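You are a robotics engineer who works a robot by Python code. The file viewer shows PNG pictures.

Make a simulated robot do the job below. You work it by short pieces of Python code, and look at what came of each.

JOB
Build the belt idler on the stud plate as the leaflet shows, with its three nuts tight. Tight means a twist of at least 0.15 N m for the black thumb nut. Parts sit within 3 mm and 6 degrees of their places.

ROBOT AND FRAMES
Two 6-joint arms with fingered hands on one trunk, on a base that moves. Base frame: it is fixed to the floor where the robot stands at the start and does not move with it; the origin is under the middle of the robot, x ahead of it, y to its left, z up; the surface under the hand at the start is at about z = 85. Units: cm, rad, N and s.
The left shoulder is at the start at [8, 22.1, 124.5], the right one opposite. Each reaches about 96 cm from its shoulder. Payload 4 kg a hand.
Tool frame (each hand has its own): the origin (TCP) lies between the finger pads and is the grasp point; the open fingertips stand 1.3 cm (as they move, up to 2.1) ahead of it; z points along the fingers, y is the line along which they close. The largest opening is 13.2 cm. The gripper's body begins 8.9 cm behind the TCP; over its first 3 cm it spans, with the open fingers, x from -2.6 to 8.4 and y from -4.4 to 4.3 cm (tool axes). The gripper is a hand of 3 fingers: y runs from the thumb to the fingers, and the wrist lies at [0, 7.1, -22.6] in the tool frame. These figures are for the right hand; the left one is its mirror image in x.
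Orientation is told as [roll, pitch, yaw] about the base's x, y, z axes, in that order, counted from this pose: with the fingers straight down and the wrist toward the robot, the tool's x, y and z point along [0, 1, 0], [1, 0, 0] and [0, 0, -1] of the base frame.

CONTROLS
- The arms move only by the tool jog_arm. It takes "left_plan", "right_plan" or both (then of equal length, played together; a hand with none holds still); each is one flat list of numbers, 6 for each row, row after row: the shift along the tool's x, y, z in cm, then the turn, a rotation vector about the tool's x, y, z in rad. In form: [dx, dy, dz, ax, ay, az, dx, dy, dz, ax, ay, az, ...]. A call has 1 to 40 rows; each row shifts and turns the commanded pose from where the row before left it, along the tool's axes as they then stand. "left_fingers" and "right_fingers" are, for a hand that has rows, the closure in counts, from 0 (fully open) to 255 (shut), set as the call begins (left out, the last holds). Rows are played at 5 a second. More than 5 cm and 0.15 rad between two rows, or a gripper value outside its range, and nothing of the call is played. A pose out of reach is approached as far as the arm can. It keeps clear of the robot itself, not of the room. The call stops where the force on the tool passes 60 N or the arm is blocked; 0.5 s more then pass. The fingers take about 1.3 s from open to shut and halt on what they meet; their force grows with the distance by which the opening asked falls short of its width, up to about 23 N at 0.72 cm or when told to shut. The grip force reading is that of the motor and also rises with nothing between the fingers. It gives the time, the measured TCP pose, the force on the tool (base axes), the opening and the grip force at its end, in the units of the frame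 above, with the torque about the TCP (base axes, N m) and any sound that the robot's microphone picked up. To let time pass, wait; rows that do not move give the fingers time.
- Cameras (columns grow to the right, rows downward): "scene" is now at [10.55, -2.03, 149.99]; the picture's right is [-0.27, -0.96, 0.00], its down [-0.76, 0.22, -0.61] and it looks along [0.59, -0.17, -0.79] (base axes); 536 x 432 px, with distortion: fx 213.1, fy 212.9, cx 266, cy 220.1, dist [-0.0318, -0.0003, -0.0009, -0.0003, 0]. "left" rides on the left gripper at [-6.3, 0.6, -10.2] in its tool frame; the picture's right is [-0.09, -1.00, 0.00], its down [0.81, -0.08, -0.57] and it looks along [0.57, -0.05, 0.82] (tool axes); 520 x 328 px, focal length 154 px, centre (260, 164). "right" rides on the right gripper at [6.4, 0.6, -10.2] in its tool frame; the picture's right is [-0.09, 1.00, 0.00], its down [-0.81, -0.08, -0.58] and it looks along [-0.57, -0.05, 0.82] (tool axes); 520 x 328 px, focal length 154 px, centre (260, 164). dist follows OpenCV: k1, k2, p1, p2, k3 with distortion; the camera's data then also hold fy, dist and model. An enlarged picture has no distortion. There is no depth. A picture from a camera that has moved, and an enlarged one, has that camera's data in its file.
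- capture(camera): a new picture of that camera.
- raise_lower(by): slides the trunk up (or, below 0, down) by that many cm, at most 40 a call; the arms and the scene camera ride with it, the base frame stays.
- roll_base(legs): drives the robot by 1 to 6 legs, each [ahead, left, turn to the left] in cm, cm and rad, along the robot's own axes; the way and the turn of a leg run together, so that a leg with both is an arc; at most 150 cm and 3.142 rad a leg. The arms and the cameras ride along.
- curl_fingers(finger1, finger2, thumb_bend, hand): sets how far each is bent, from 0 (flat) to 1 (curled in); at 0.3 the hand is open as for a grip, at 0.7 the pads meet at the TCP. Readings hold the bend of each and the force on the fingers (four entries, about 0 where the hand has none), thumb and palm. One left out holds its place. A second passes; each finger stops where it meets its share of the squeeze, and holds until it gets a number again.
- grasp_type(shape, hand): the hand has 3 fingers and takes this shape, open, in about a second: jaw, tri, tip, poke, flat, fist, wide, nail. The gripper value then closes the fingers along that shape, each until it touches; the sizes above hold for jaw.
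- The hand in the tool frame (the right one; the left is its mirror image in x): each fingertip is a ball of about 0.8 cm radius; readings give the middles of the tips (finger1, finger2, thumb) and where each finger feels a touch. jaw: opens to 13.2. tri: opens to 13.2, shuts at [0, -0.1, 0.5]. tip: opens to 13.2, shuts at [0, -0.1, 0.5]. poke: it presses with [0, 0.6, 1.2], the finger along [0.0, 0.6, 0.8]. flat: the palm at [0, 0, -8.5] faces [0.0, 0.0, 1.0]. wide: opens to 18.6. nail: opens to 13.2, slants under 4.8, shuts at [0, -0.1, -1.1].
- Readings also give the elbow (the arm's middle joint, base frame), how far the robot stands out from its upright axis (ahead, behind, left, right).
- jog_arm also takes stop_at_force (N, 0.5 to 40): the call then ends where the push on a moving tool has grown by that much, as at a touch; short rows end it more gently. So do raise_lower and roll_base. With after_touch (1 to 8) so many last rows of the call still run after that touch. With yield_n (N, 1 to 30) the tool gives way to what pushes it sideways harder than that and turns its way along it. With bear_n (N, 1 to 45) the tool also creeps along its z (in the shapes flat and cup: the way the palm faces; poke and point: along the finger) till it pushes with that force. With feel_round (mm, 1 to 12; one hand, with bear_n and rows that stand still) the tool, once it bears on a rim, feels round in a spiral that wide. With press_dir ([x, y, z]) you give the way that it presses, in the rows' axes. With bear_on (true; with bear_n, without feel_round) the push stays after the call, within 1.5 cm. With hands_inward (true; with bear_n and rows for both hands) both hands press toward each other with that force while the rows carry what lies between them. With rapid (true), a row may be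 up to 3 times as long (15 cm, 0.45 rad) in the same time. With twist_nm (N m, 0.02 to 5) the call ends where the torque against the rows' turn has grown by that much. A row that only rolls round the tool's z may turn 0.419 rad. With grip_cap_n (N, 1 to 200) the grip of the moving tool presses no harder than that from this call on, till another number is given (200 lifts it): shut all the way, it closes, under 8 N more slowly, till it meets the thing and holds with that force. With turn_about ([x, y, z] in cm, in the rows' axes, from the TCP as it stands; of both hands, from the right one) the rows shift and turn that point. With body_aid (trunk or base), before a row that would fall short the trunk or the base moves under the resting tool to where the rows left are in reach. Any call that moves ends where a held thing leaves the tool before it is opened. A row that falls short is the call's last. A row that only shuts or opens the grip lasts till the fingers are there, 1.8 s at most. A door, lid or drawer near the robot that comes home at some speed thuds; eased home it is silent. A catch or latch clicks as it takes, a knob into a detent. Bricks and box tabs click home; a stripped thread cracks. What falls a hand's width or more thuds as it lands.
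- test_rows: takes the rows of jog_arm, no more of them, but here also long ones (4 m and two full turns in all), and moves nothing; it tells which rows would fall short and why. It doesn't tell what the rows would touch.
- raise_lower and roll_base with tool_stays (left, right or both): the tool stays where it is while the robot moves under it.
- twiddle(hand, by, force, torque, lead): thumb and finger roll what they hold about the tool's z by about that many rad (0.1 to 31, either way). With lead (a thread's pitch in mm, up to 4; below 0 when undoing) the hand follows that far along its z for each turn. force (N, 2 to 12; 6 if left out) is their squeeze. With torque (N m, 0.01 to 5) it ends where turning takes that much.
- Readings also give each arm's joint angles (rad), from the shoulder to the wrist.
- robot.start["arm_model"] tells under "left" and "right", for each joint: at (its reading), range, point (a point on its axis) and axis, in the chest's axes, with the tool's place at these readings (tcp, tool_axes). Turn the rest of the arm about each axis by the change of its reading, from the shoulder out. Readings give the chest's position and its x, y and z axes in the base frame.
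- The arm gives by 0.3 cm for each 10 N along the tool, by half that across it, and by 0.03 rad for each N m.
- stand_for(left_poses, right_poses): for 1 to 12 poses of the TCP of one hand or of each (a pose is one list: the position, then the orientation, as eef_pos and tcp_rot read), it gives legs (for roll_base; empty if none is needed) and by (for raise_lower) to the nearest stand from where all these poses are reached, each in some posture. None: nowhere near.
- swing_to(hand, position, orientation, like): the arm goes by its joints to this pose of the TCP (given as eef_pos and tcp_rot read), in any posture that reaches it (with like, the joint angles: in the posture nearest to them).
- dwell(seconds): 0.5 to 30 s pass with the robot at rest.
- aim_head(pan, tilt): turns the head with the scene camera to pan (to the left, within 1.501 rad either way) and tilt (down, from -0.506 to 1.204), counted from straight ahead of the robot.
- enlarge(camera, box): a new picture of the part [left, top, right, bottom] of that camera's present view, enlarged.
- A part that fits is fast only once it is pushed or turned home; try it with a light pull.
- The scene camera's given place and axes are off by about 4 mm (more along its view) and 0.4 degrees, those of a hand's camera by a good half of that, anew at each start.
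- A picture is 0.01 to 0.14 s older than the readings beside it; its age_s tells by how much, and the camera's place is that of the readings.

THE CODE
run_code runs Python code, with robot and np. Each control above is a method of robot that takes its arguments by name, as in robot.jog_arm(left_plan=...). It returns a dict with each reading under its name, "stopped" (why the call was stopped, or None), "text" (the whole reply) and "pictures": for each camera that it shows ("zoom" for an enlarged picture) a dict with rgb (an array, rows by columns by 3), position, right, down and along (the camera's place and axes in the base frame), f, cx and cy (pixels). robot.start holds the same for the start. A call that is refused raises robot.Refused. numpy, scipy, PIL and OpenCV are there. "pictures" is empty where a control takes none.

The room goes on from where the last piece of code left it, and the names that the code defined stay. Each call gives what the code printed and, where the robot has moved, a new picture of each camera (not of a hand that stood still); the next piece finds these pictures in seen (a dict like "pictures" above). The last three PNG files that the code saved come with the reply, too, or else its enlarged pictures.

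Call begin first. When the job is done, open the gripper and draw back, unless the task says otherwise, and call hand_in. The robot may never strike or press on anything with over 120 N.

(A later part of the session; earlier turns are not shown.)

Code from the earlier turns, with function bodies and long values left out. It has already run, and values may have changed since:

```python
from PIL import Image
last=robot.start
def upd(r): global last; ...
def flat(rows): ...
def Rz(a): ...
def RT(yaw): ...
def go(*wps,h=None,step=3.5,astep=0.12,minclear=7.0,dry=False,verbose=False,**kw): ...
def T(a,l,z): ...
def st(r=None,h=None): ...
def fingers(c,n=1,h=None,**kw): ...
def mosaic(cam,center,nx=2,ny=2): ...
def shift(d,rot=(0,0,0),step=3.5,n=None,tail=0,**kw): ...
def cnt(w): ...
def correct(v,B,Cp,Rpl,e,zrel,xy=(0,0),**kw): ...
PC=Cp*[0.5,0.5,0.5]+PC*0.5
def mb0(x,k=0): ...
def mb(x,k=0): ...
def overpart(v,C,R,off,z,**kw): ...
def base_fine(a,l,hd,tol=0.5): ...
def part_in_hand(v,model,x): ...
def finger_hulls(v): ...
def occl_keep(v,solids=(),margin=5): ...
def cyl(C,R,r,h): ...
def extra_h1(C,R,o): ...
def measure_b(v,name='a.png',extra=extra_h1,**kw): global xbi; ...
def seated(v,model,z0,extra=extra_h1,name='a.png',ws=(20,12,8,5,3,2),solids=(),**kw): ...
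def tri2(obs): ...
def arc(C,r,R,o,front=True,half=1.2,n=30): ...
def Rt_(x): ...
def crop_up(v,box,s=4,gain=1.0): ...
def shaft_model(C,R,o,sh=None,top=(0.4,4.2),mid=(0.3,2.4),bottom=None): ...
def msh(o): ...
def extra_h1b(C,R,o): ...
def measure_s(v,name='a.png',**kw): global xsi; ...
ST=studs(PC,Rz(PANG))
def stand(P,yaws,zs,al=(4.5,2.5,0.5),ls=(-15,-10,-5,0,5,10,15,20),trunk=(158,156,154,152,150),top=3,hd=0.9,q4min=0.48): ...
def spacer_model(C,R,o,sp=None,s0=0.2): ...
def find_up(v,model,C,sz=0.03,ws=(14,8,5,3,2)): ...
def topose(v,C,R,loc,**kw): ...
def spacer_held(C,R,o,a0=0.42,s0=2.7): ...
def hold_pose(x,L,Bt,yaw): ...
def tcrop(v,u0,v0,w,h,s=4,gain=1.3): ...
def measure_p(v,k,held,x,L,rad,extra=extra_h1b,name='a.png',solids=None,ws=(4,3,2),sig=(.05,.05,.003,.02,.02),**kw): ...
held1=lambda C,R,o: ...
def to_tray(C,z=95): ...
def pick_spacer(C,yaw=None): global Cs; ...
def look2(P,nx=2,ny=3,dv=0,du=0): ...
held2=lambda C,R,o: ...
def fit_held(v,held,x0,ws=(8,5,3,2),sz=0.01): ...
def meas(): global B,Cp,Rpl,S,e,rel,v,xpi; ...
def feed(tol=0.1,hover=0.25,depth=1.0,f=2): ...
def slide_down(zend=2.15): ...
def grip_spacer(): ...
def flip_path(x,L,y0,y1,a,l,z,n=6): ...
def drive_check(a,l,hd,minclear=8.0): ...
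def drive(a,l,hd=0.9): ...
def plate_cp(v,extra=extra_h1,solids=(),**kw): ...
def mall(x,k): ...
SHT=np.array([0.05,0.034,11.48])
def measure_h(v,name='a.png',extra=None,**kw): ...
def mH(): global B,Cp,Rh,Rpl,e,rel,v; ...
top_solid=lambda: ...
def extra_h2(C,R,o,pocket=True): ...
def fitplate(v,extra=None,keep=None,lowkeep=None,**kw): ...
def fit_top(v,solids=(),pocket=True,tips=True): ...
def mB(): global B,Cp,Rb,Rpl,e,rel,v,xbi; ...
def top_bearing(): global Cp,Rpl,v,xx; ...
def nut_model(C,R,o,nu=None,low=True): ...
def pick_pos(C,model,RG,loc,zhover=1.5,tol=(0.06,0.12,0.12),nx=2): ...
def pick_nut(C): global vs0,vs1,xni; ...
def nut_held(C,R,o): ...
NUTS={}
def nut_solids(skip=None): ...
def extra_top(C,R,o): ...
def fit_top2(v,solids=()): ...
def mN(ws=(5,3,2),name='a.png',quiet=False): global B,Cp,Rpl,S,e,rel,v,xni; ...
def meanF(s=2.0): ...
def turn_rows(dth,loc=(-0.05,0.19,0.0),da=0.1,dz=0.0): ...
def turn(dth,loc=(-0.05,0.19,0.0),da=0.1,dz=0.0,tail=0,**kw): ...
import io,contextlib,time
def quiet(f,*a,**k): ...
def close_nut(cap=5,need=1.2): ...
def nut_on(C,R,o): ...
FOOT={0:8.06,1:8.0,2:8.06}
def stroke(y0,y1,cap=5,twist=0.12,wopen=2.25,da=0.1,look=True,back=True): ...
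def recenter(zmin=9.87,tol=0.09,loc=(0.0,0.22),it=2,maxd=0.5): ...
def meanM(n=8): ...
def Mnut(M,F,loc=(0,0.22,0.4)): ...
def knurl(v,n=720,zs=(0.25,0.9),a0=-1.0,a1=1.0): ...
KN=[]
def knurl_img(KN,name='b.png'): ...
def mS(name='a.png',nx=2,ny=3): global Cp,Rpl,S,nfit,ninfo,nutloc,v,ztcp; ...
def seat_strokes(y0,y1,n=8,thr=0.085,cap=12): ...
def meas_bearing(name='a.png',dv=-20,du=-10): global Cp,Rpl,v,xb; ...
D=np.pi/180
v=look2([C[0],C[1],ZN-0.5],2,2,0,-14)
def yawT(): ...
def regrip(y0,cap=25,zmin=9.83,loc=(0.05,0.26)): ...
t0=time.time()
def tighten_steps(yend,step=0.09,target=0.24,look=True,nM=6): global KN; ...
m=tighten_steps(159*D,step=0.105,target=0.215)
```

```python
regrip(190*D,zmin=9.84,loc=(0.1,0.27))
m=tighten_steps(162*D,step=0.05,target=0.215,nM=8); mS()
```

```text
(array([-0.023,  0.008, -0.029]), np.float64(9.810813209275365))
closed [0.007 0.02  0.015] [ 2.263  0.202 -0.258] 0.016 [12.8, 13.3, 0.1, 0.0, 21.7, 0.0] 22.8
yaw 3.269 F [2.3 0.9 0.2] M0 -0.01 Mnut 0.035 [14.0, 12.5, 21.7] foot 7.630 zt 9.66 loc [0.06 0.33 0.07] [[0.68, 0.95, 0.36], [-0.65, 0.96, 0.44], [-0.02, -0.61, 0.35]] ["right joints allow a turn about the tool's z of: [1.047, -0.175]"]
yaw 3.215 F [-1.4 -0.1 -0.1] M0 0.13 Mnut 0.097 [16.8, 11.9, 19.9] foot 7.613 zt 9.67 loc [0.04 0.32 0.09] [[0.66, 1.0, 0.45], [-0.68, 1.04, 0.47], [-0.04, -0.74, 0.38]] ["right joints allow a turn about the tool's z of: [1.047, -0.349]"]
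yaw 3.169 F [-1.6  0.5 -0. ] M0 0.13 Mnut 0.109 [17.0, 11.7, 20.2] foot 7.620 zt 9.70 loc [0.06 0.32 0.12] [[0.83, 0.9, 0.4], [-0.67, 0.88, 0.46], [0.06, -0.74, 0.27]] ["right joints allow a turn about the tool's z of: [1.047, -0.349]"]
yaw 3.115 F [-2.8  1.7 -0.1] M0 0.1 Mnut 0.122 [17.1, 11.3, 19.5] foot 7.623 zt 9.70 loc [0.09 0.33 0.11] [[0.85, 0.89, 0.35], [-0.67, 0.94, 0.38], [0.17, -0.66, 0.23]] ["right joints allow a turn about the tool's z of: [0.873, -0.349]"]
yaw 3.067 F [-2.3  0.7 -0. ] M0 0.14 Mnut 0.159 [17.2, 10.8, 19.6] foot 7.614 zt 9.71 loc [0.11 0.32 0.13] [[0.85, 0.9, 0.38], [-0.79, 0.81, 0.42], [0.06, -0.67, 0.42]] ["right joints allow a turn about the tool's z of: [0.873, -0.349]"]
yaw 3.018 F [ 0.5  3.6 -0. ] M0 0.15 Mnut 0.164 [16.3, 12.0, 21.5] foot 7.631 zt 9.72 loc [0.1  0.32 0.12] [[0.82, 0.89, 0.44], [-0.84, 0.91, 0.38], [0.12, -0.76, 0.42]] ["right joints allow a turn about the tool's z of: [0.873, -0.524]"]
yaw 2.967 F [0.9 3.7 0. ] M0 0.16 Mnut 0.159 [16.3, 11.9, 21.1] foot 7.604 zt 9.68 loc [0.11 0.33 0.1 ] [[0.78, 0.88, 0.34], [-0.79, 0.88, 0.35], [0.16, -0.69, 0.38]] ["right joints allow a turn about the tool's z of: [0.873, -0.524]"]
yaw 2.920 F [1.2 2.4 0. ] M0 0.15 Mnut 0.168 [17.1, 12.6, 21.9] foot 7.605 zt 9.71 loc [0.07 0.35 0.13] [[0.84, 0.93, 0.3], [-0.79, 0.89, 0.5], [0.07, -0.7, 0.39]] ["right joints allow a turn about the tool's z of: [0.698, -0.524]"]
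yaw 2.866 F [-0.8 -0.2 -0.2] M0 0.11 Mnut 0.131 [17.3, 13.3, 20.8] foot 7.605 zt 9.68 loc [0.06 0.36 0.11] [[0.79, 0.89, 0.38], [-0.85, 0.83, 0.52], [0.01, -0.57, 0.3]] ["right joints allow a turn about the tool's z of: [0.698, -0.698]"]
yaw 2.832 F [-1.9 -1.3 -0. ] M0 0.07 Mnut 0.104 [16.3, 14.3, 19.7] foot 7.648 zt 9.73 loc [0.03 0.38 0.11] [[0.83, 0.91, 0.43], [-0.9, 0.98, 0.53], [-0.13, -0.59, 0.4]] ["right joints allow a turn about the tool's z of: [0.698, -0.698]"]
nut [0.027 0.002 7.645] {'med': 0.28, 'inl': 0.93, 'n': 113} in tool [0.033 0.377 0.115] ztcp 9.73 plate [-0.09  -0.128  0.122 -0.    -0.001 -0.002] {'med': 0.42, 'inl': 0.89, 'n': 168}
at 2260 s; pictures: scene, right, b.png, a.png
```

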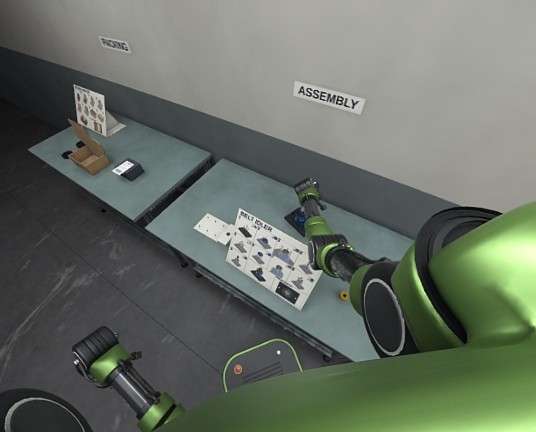

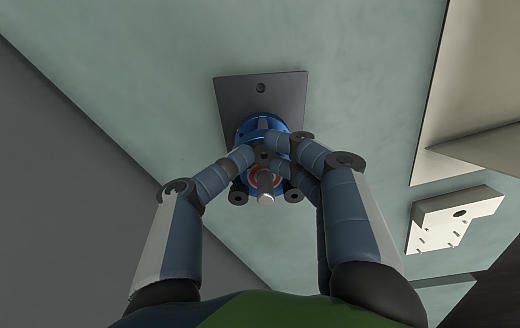

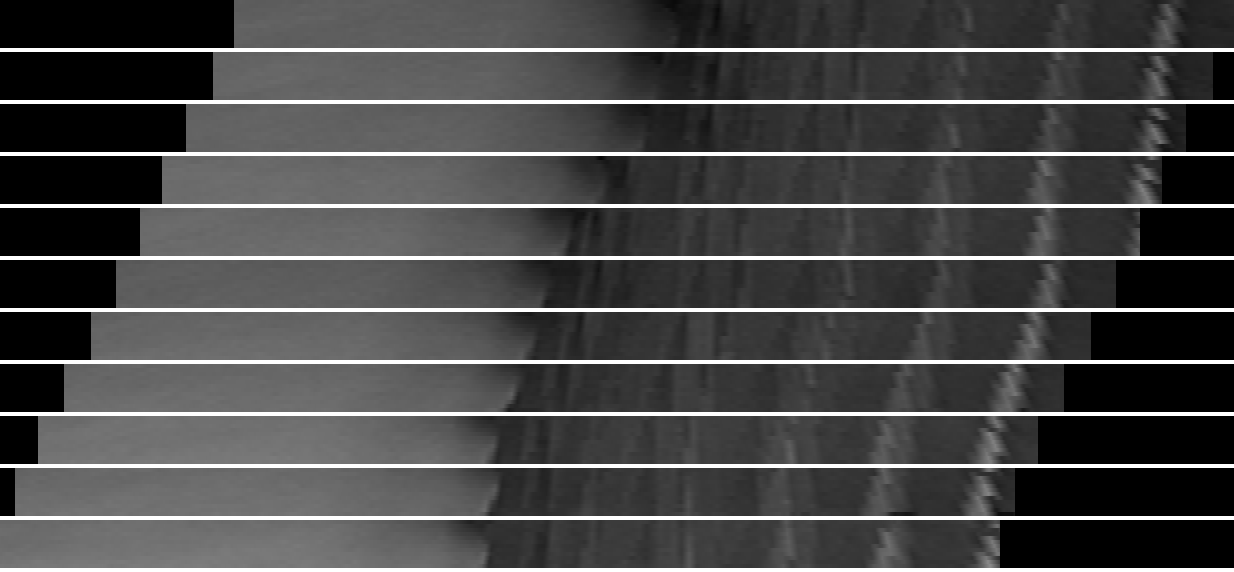

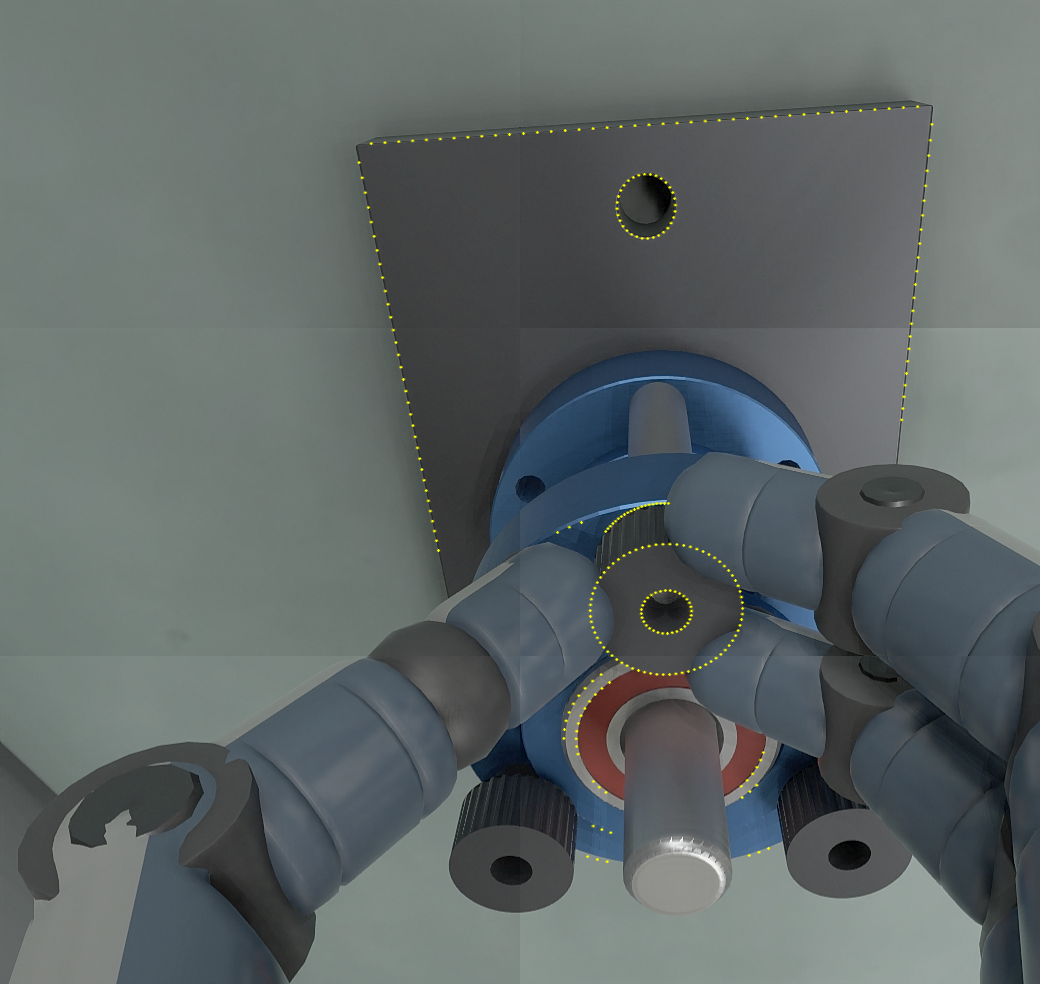

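```python
def firm_stroke(y0,y1,tw=0.21,loc=(0.1,0.27),zmin=9.86):
    global KN
    regrip(y0,zmin=zmin,loc=loc); KN=[]
    quiet(mS,name=None); KN.append((yawT(),)+knurl(v)); ya=yawT()
    r=turn(y1-ya,loc=(0.08,0.27,0),da=0.025,twist_nm=tw)
    M,s,F=meanM(8); quiet(mS,name=None); KN.append((yawT(),)+knurl(v)); knurl_img(KN)
    print('turned %.3f'%(ya-yawT()),'M0',r['right_moment'],'Mnut %.3f'%Mnut(M,F),F,last['right_finger forces'],nutloc,ztcp,last['right_fingertips'])
    return Mnut(M,F),r
m,r=firm_stroke(195*D,161*D)
```

```text
(array([-0.055,  0.025,  0.064]), np.float64(9.923839487906417))
closed [-0.003  0.042 -0.02 ] [ 0.66  -0.693 -0.223] -0.022 [11.2, 11.4, 0.0, 0.0, 20.5, 0.0] 23.1
turned 0.586 M0 [-0.03, -0.02, 0.17] Mnut 0.124 [-0.651 -2.804 -2.314] [17.3, 15.1, 0.1, 0.0, 18.3, 0.0] [-0.094  0.306  0.212] 9.788671298688543 [[1.16, 0.95, 0.37], [-1.28, 1.44, 0.37], [-0.03, -1.27, 0.25]]
at 2284 s; pictures: scene, b.png
```

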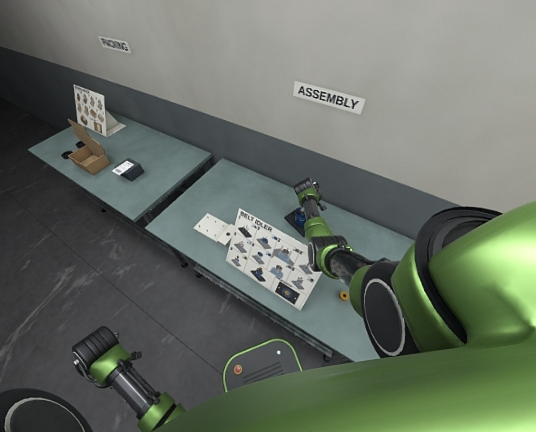

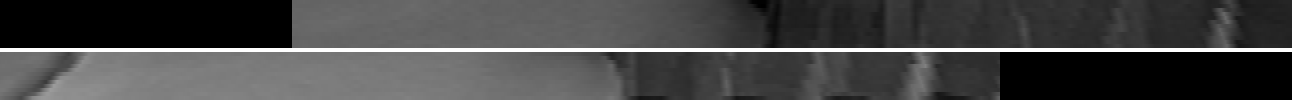

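```python
def tighten_fb(yend,step=0.07,target=0.215,nM=8,loc=(0.14,0.29),zt=9.84):
    global KN
    KN=[]; quiet(mS,name=None); KN.append((yawT(),)+knurl(v)); F=np.zeros(3); best=0
    while yawT()-yend>0.03:
        d=np.clip(0.7*np.array([nutloc[0]-loc[0],(nutloc[1]-loc[1])*0.5,(ztcp-zt)*0.5]),-0.06,0.06)
        if np.linalg.norm(F)>6: d*=0
        rows=np.array(turn_rows(-min(step,yawT()-yend),loc=(nutloc[0],nutloc[1],0),da=0.02)); rows[:,:3]+=d/len(rows)
        r=upd(robot.jog_arm(right_plan=flat(rows),twist_nm=0.25))
        M,s,F=meanM(nM); quiet(mS,name=None); m=Mnut(M,F,loc=(nutloc[0],nutloc[1],0.4)); KN.append((yawT(),)+knurl(v)); ff=last['right_finger forces']; best=max(best,m)
        print('yaw %.3f'%yawT(),'F',F.round(1),'M0',r['right_moment'][2],'Mnut %.3f'%m,[ff[0],ff[1],ff[4]],'zt %.2f loc %s'%(ztcp,nutloc.round(2)),[t[1] for t in last['right_fingertips']],r['stopped'] or '')
        if m>target or r['stopped']: break
    knurl_img(KN); return best
regrip(195*D,zmin=9.87,loc=(0.16,0.28))
m=tighten_fb(159*D); mS()
```

```text
(array([-0.001, -0.052,  0.012]), np.float64(9.881853956545376))
closed [-0.007  0.018  0.005] [0.19  0.885 0.09 ] 0.007 [11.4, 9.1, 0.0, 0.1, 19.1, 0.0] 21.4
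yaw 3.333 F [2.3 1.2 0.2] M0 0.1 Mnut 0.081 [14.7, 10.2, 24.0] zt 9.74 loc [0.18 0.22 0.17] [1.34, 1.05, -1.24] 
yaw 3.269 F [-0.5  3.1 -0.1] M0 0.13 Mnut 0.113 [15.4, 10.3, 21.6] zt 9.78 loc [0.16 0.25 0.2 ] [1.34, 1.08, -1.24] 
yaw 3.201 F [-1.   2.5 -0.2] M0 0.17 Mnut 0.158 [16.5, 11.1, 21.9] zt 9.83 loc [0.15 0.26 0.2 ] [1.34, 1.08, -1.24] 
yaw 3.130 F [-3.  -2.  -1.5] M0 0.14 Mnut 0.151 [20.5, 11.3, 20.8] zt 9.81 loc [0.15 0.27 0.23] [1.25, 1.08, -1.24] 
yaw 3.053 F [-3.9 -0.8 -1.7] M0 0.1 Mnut 0.096 [18.2, 15.1, 18.7] zt 9.84 loc [0.07 0.25 0.25] [1.25, 1.18, -1.24] 
yaw 2.988 F [-2.9 -1.7 -1.1] M0 0.13 Mnut 0.127 [20.0, 15.4, 19.9] zt 9.83 loc [0.05 0.26 0.23] [1.11, 1.18, -1.24] 
yaw 2.920 F [-5.4 -3.4 -0.6] M0 0.16 Mnut 0.178 [24.1, 16.4, 19.0] zt 9.85 loc [0.03 0.28 0.24] [1.11, 1.18, -1.24] 
yaw 2.851 F [-4.7 -3.1 -0.4] M0 0.25 Mnut 0.199 [25.3, 17.6, 20.3] zt 9.80 loc [0.03 0.27 0.21] [1.11, 1.18, -1.24] 
yaw 2.782 F [-5.7 -3.7 -0.9] M0 0.22 Mnut 0.215 [26.6, 17.3, 20.3] zt 9.79 loc [0.03 0.27 0.21] [1.11, 1.18, -1.24] 
nut [-0.076  0.02   7.618] {'med': 0.34, 'inl': 0.92, 'n': 111} in tool [0.031 0.265 0.21 ] ztcp 9.80 plate [-0.062 -0.017  0.141 -0.001 -0.    -0.001] {'med': 0.26, 'inl': 0.84, 'n': 141}
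at 2347 s; pictures: scene, b.png, a.png
```

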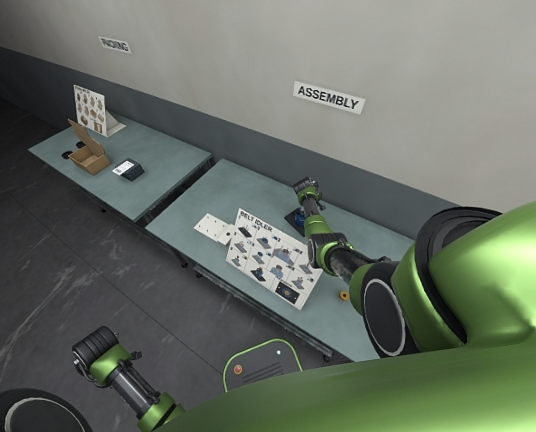

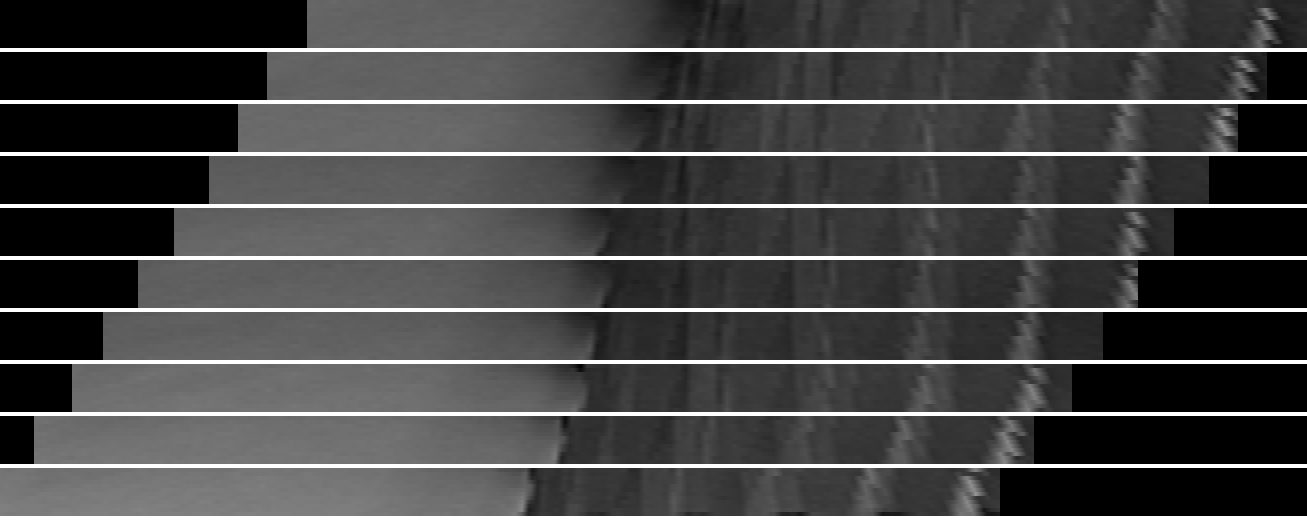

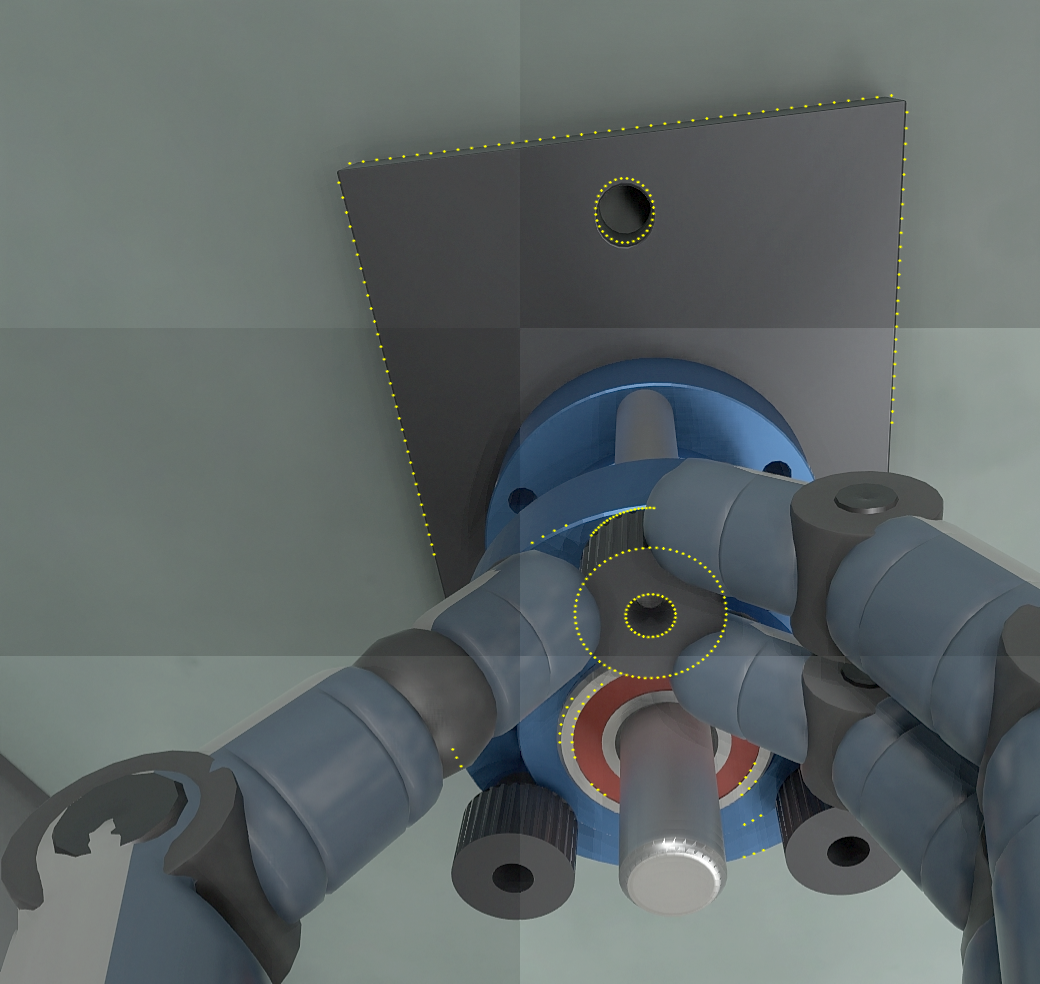

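```python
fingers(cnt(2.4)); turn(172*D-yawT(),loc=(0.05,0.26,0),da=0.1,stop_at_force=4); mS(name=None)
shift([0,0,3.0],step=0.5,stop_at_force=4); shift([0,0,3.0],step=1.0); fingers(cnt(7)); st()
NUTS[2]=0.21
meas_bearing(); print(SHT)
```

```text
nut [0.022 0.017 7.664] {'med': 0.27, 'inl': 0.98, 'n': 121} in tool [0.24  0.398 0.265] ztcp 9.90 plate [ 0.086 -0.075  0.033 -0.    -0.001 -0.002] {'med': 0.47, 'inl': 0.91, 'n': 183}
t 2355.8 T [ 77.993  -7.889 102.84 ] rp [ 0.014 -0.001] yawT 2.992 F [-0.6, 0.0, -1.4] M [0.04, 0.02, 0.03] w 6.89 gf [0.0, 0.1, 0.0, 0.0, 0.0, 0.0] stop: None
plate [-0.023  0.001  0.047 -0.001 -0.002 -0.009] {'med': 0.58, 'inl': 0.68, 'n': 297} bearing [-0.039  0.067  8.41  -0.007  0.005] {'med': 0.05, 'inl': 1.0, 'n': 121}
[ 0.05   0.034 11.48 ]
at 2356 s; pictures: scene, right, a.png
```

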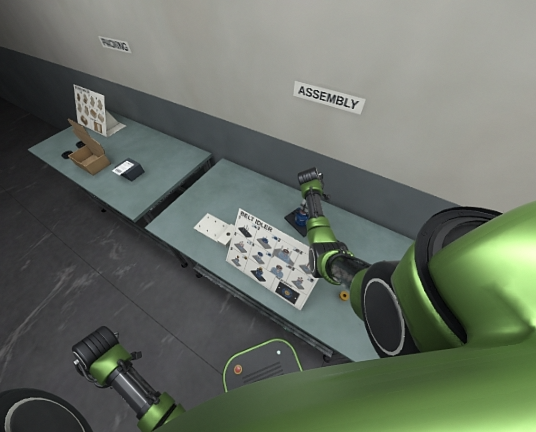

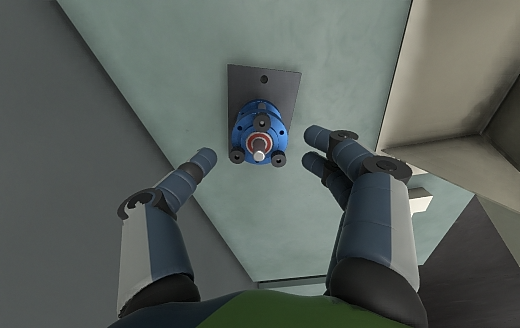

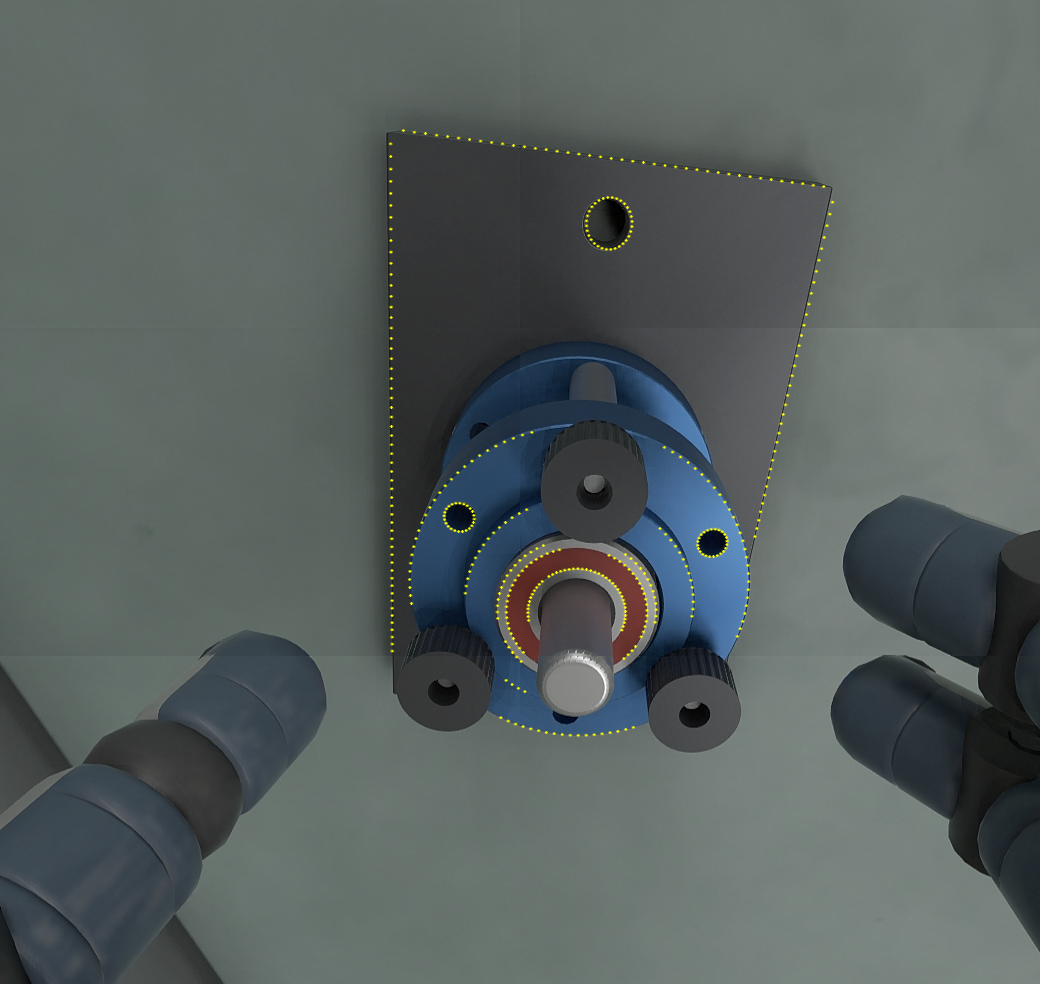

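```python
vv=mosaic('scene',np.array([272.,258.]),2,2)
im=vv['rgb']; Image.fromarray(im).resize((im.shape[1]*3//2,im.shape[0]*3//2),Image.LANCZOS).save('a.png')
```

```text
tile off 1.0139564558577239 [-5.35  0.13] (434, 536, 3)
tile off 1.0177713736791547 [-1.49   0.172] (434, 536, 3)
at 2356 s; pictures: a.png
```

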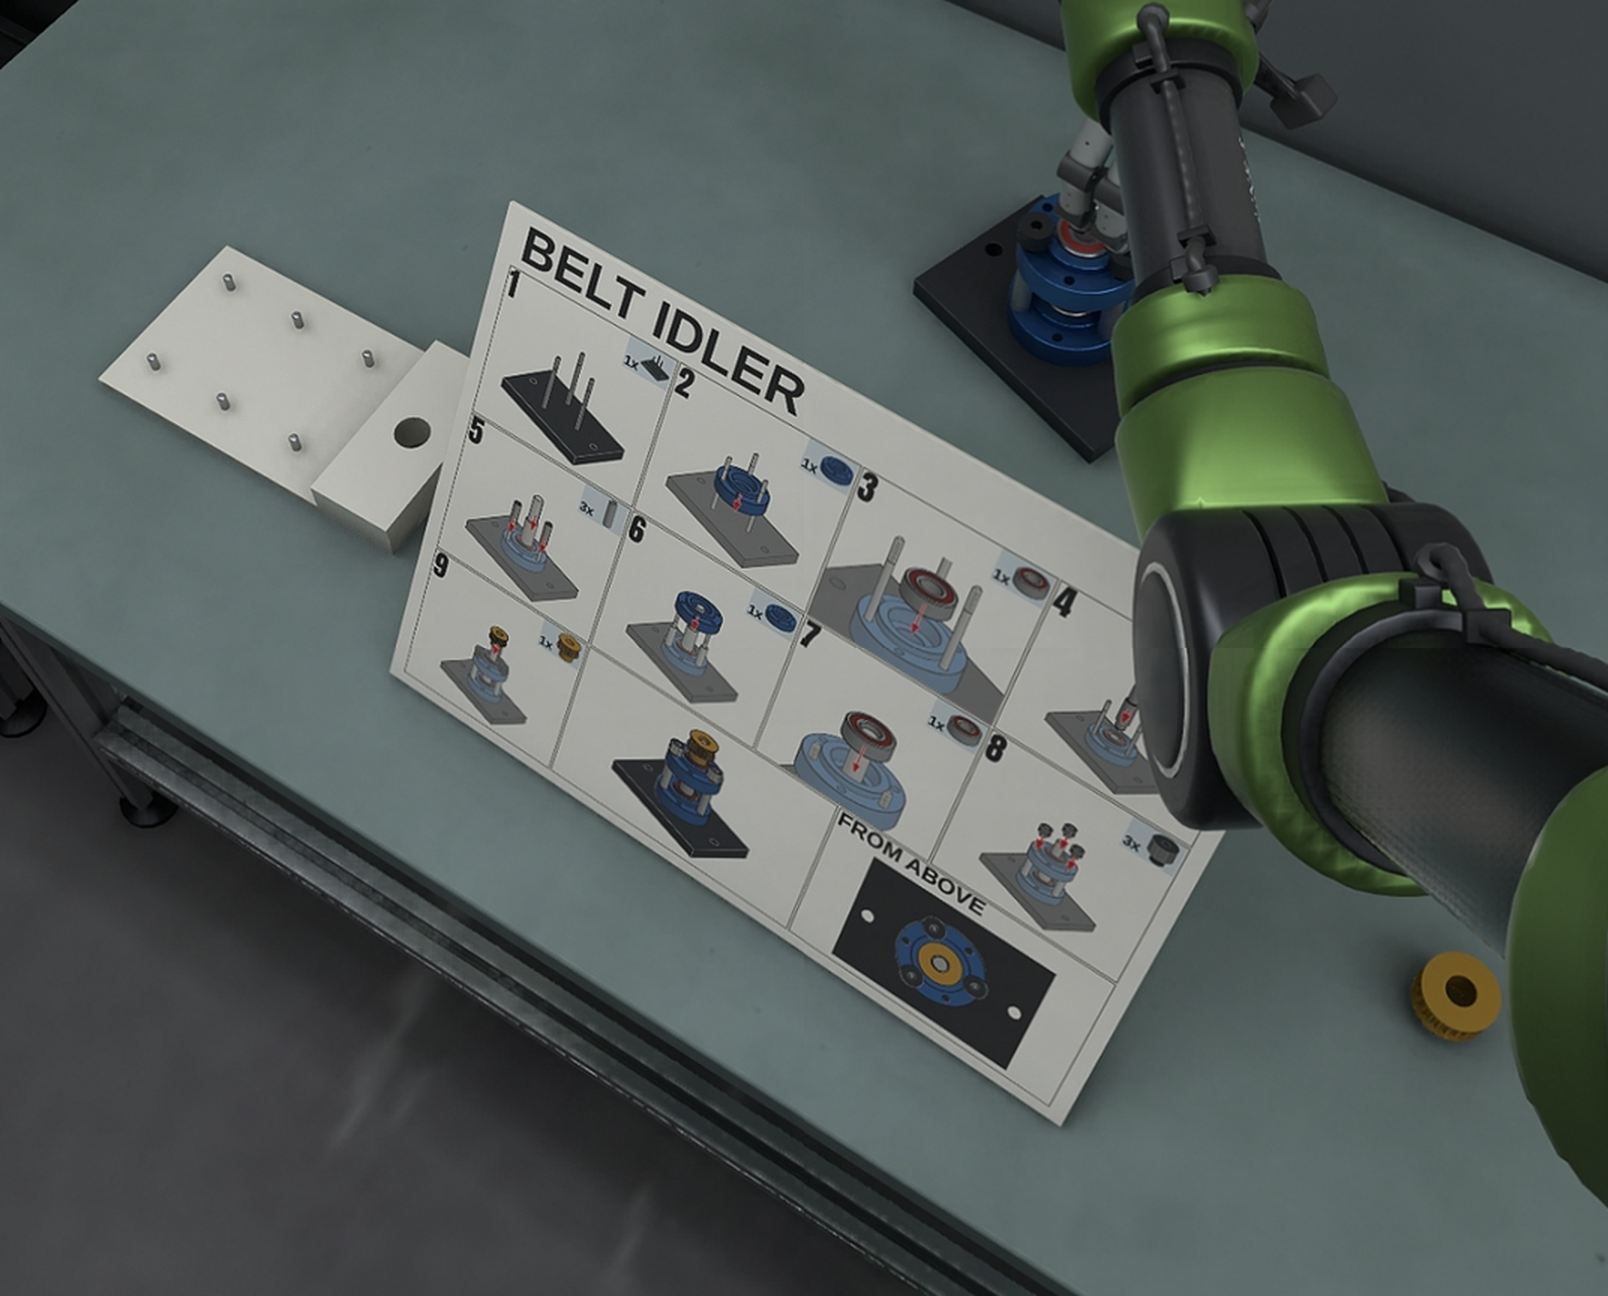

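```python
fingers(cnt(2.3)); shift([0,0,2.3],step=1.0)
drive(4.5,12); st()
KS=0
P=ST[0]*[1,1,0]
go((T(78,18,104.5),RT(2.0)),(P+[0,0,103],RT(1.7)),(P+[0,0,PC[2]+13.0],RT(1.7)),verbose=True,step=2.5); st()
FOOT[0]=7.69; mS()
```

```text
drive clearance {'up': 18.1, 'fore': 13.0, 'hand': 23.6, 'fing': 24.8, 'cam': 24.5}
base [ 2.105 12.293] 0.916 None
base [ 4.244 12.058] 0.897 None
t 2364.6 T [ 80.273  33.617 104.87 ] rp [ 0.015 -0.001] yawT 2.986 F [-0.2, -0.6, 0.1] M [0.0, 0.03, 0.01] w 2.29 gf [0.0, 0.1, 0.0, 0.0, 0.0, 0.0] stop: None
check True {'up': 15.9, 'fore': 11.2, 'hand': 24.2, 'fing': 24.0, 'cam': 18.4} q [ 0.939  0.453  0.     1.13  -0.69  -1.469 -1.71 ]
t 2369.3 T [81.637 -4.456 99.92 ] rp [ 0.003 -0.004] yawT 1.697 F [0.2, -0.7, -0.3] M [0.0, 0.0, 0.01] w 2.29 gf [0.0, 0.0, 0.0, 0.0, 0.0, 0.0] stop: None
nut [0.008 0.022 7.699] {'med': 0.25, 'inl': 0.98, 'n': 123} in tool [-0.07  -0.156  3.409] ztcp 13.08 plate [-0.046 -0.114  0.041 -0.001 -0.002 -0.002] {'med': 0.5, 'inl': 0.75, 'n': 389}
at 2370 s; pictures: scene, right, left, a.png
```

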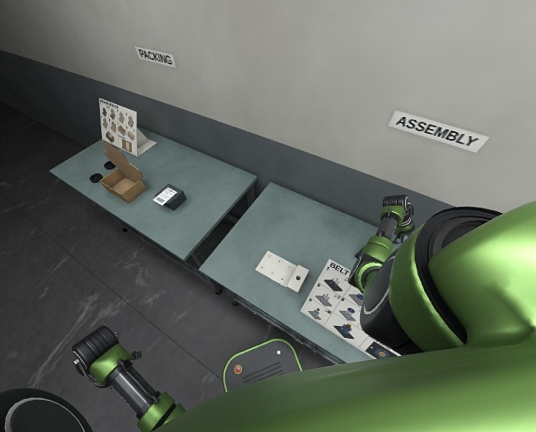

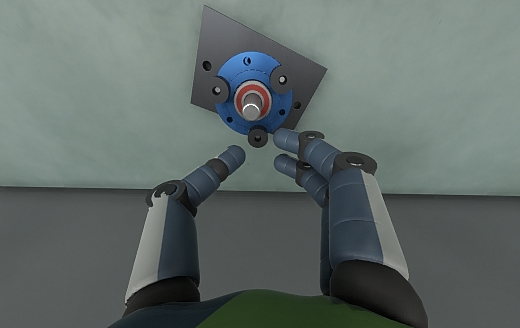

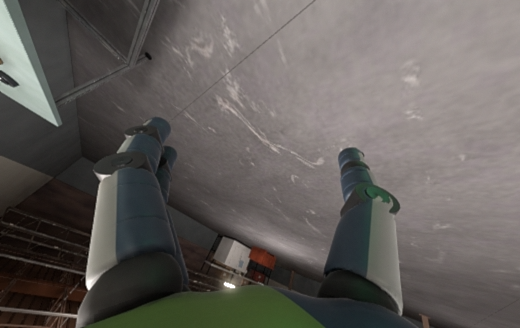

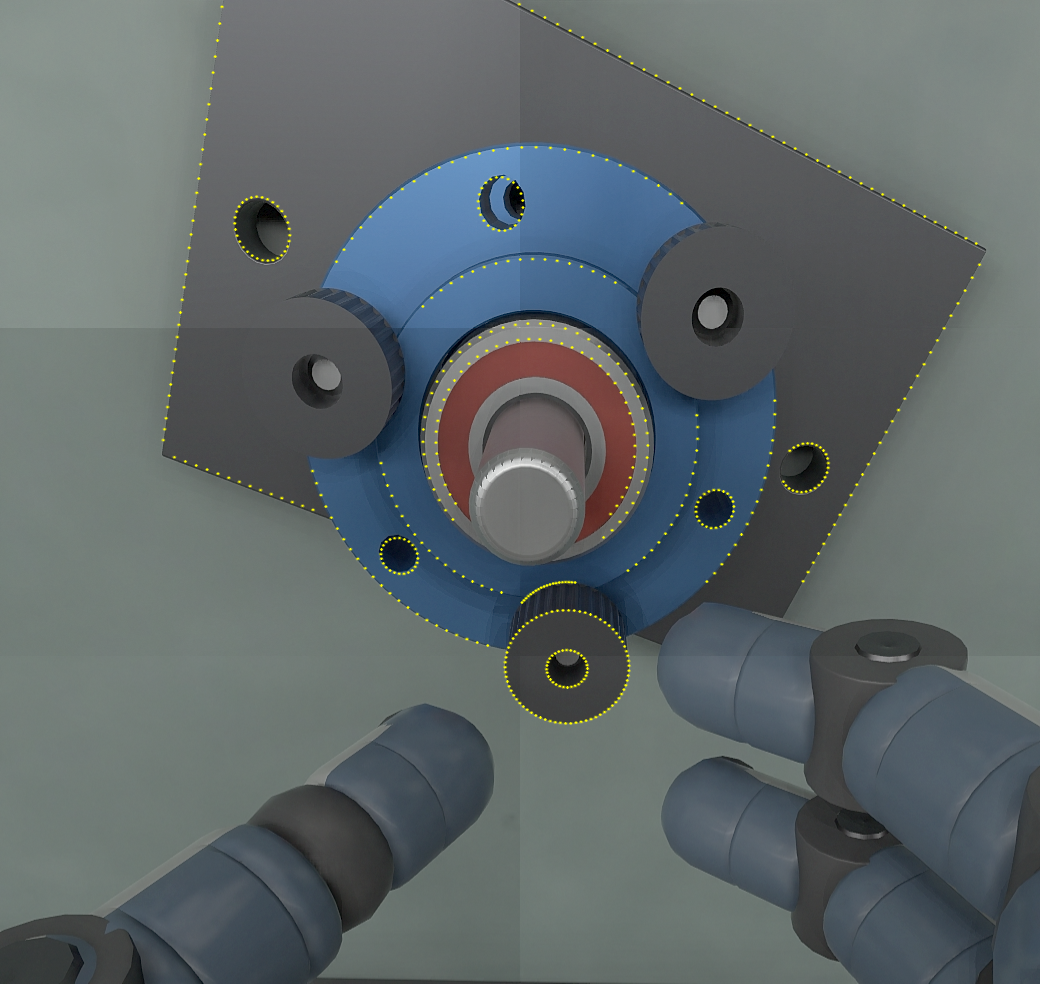

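```python
def down_on_nut(loc=(0.1,0.26)):
    for zt in (11.4,9.9):
        d=np.array([nutloc[0]-loc[0],nutloc[1]-loc[1],ztcp-zt]); n=int(np.ceil(np.linalg.norm(d)/0.3))
        r=upd(robot.jog_arm(right_plan=([float(x) for x in d/n]+[0,0,0])*n,stop_at_force=3)); mS(name=None)
        if r['stopped']: raise RuntimeError(r['stopped'])
down_on_nut()
regrip(1.72,zmin=9.87,loc=(0.14,0.28))
m=tighten_fb(1.10,target=0.205); mS()
```

```text
nut [0.013 0.035 7.68 ] {'med': 0.25, 'inl': 0.97, 'n': 120} in tool [-0.031  0.419  1.646] ztcp 11.30 plate [-0.018  0.015  0.09  -0.001 -0.002 -0.003] {'med': 0.46, 'inl': 0.8, 'n': 353}
nut [0.005 0.028 7.69 ] {'med': 0.22, 'inl': 0.98, 'n': 120} in tool [0.133 0.272 0.241] ztcp 9.90 plate [ 0.135  0.023  0.052 -0.002 -0.002 -0.   ] {'med': 0.49, 'inl': 0.73, 'n': 336}
(array([ 0.001, -0.054,  0.029]), np.float64(9.898934181924743))
closed [ 0.023 -0.015  0.068] [ 1.905 -1.278  0.058] 0.072 [13.3, 9.6, 0.1, 0.1, 20.3, 0.0] 22.5
yaw 1.650 F [ 3.2 -3.8  0. ] M0 0.09 Mnut 0.083 [14.7, 11.9, 21.7] zt 9.90 loc [0.22 0.31 0.22] [1.4, 1.04, -1.35] 
yaw 1.579 F [ 4.7 -2.4  0. ] M0 0.05 Mnut 0.077 [15.3, 15.5, 20.5] zt 9.88 loc [0.17 0.28 0.22] [1.42, 1.04, -1.35] 
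yaw 1.509 F [ 3.1 -3.   0.1] M0 0.07 Mnut 0.072 [14.9, 13.3, 21.1] zt 9.87 loc [0.15 0.26 0.21] [1.34, 1.04, -1.35] 
yaw 1.441 F [ 4.   0.1 -0.1] M0 0.09 Mnut 0.109 [15.3, 13.7, 18.4] zt 9.88 loc [0.13 0.28 0.22] [1.34, 1.17, -1.35] 
yaw 1.371 F [ 4.8 -2.1  0.1] M0 0.07 Mnut 0.097 [14.3, 14.2, 20.0] zt 9.88 loc [0.11 0.27 0.23] [1.34, 1.17, -1.35] 
yaw 1.302 F [ 2.5 -0.8  0. ] M0 0.1 Mnut 0.101 [15.2, 12.4, 20.3] zt 9.87 loc [0.17 0.26 0.22] [1.34, 0.94, -1.35] 
yaw 1.232 F [ 2.7 -0.4 -0. ] M0 0.11 Mnut 0.103 [15.2, 11.8, 19.9] zt 9.88 loc [0.16 0.27 0.22] [1.34, 0.94, -1.35] 
yaw 1.162 F [ 4.9 -0.1  0.1] M0 0.12 Mnut 0.099 [16.2, 13.0, 19.1] zt 9.87 loc [0.14 0.28 0.21] [1.34, 1.09, -1.35] 
yaw 1.103 F [ 4.8  0.1 -0. ] M0 0.1 Mnut 0.112 [16.1, 12.7, 19.0] zt 9.87 loc [0.14 0.28 0.21] [1.34, 1.09, -1.35] 
nut [-0.01   0.017  7.681] {'med': 0.26, 'inl': 0.91, 'n': 115} in tool [0.142 0.285 0.216] ztcp 9.87 plate [ 0.029 -0.1   -0.025 -0.001 -0.003 -0.002] {'med': 0.46, 'inl': 0.77, 'n': 289}
at 2432 s; pictures: scene, right, b.png, a.png
```

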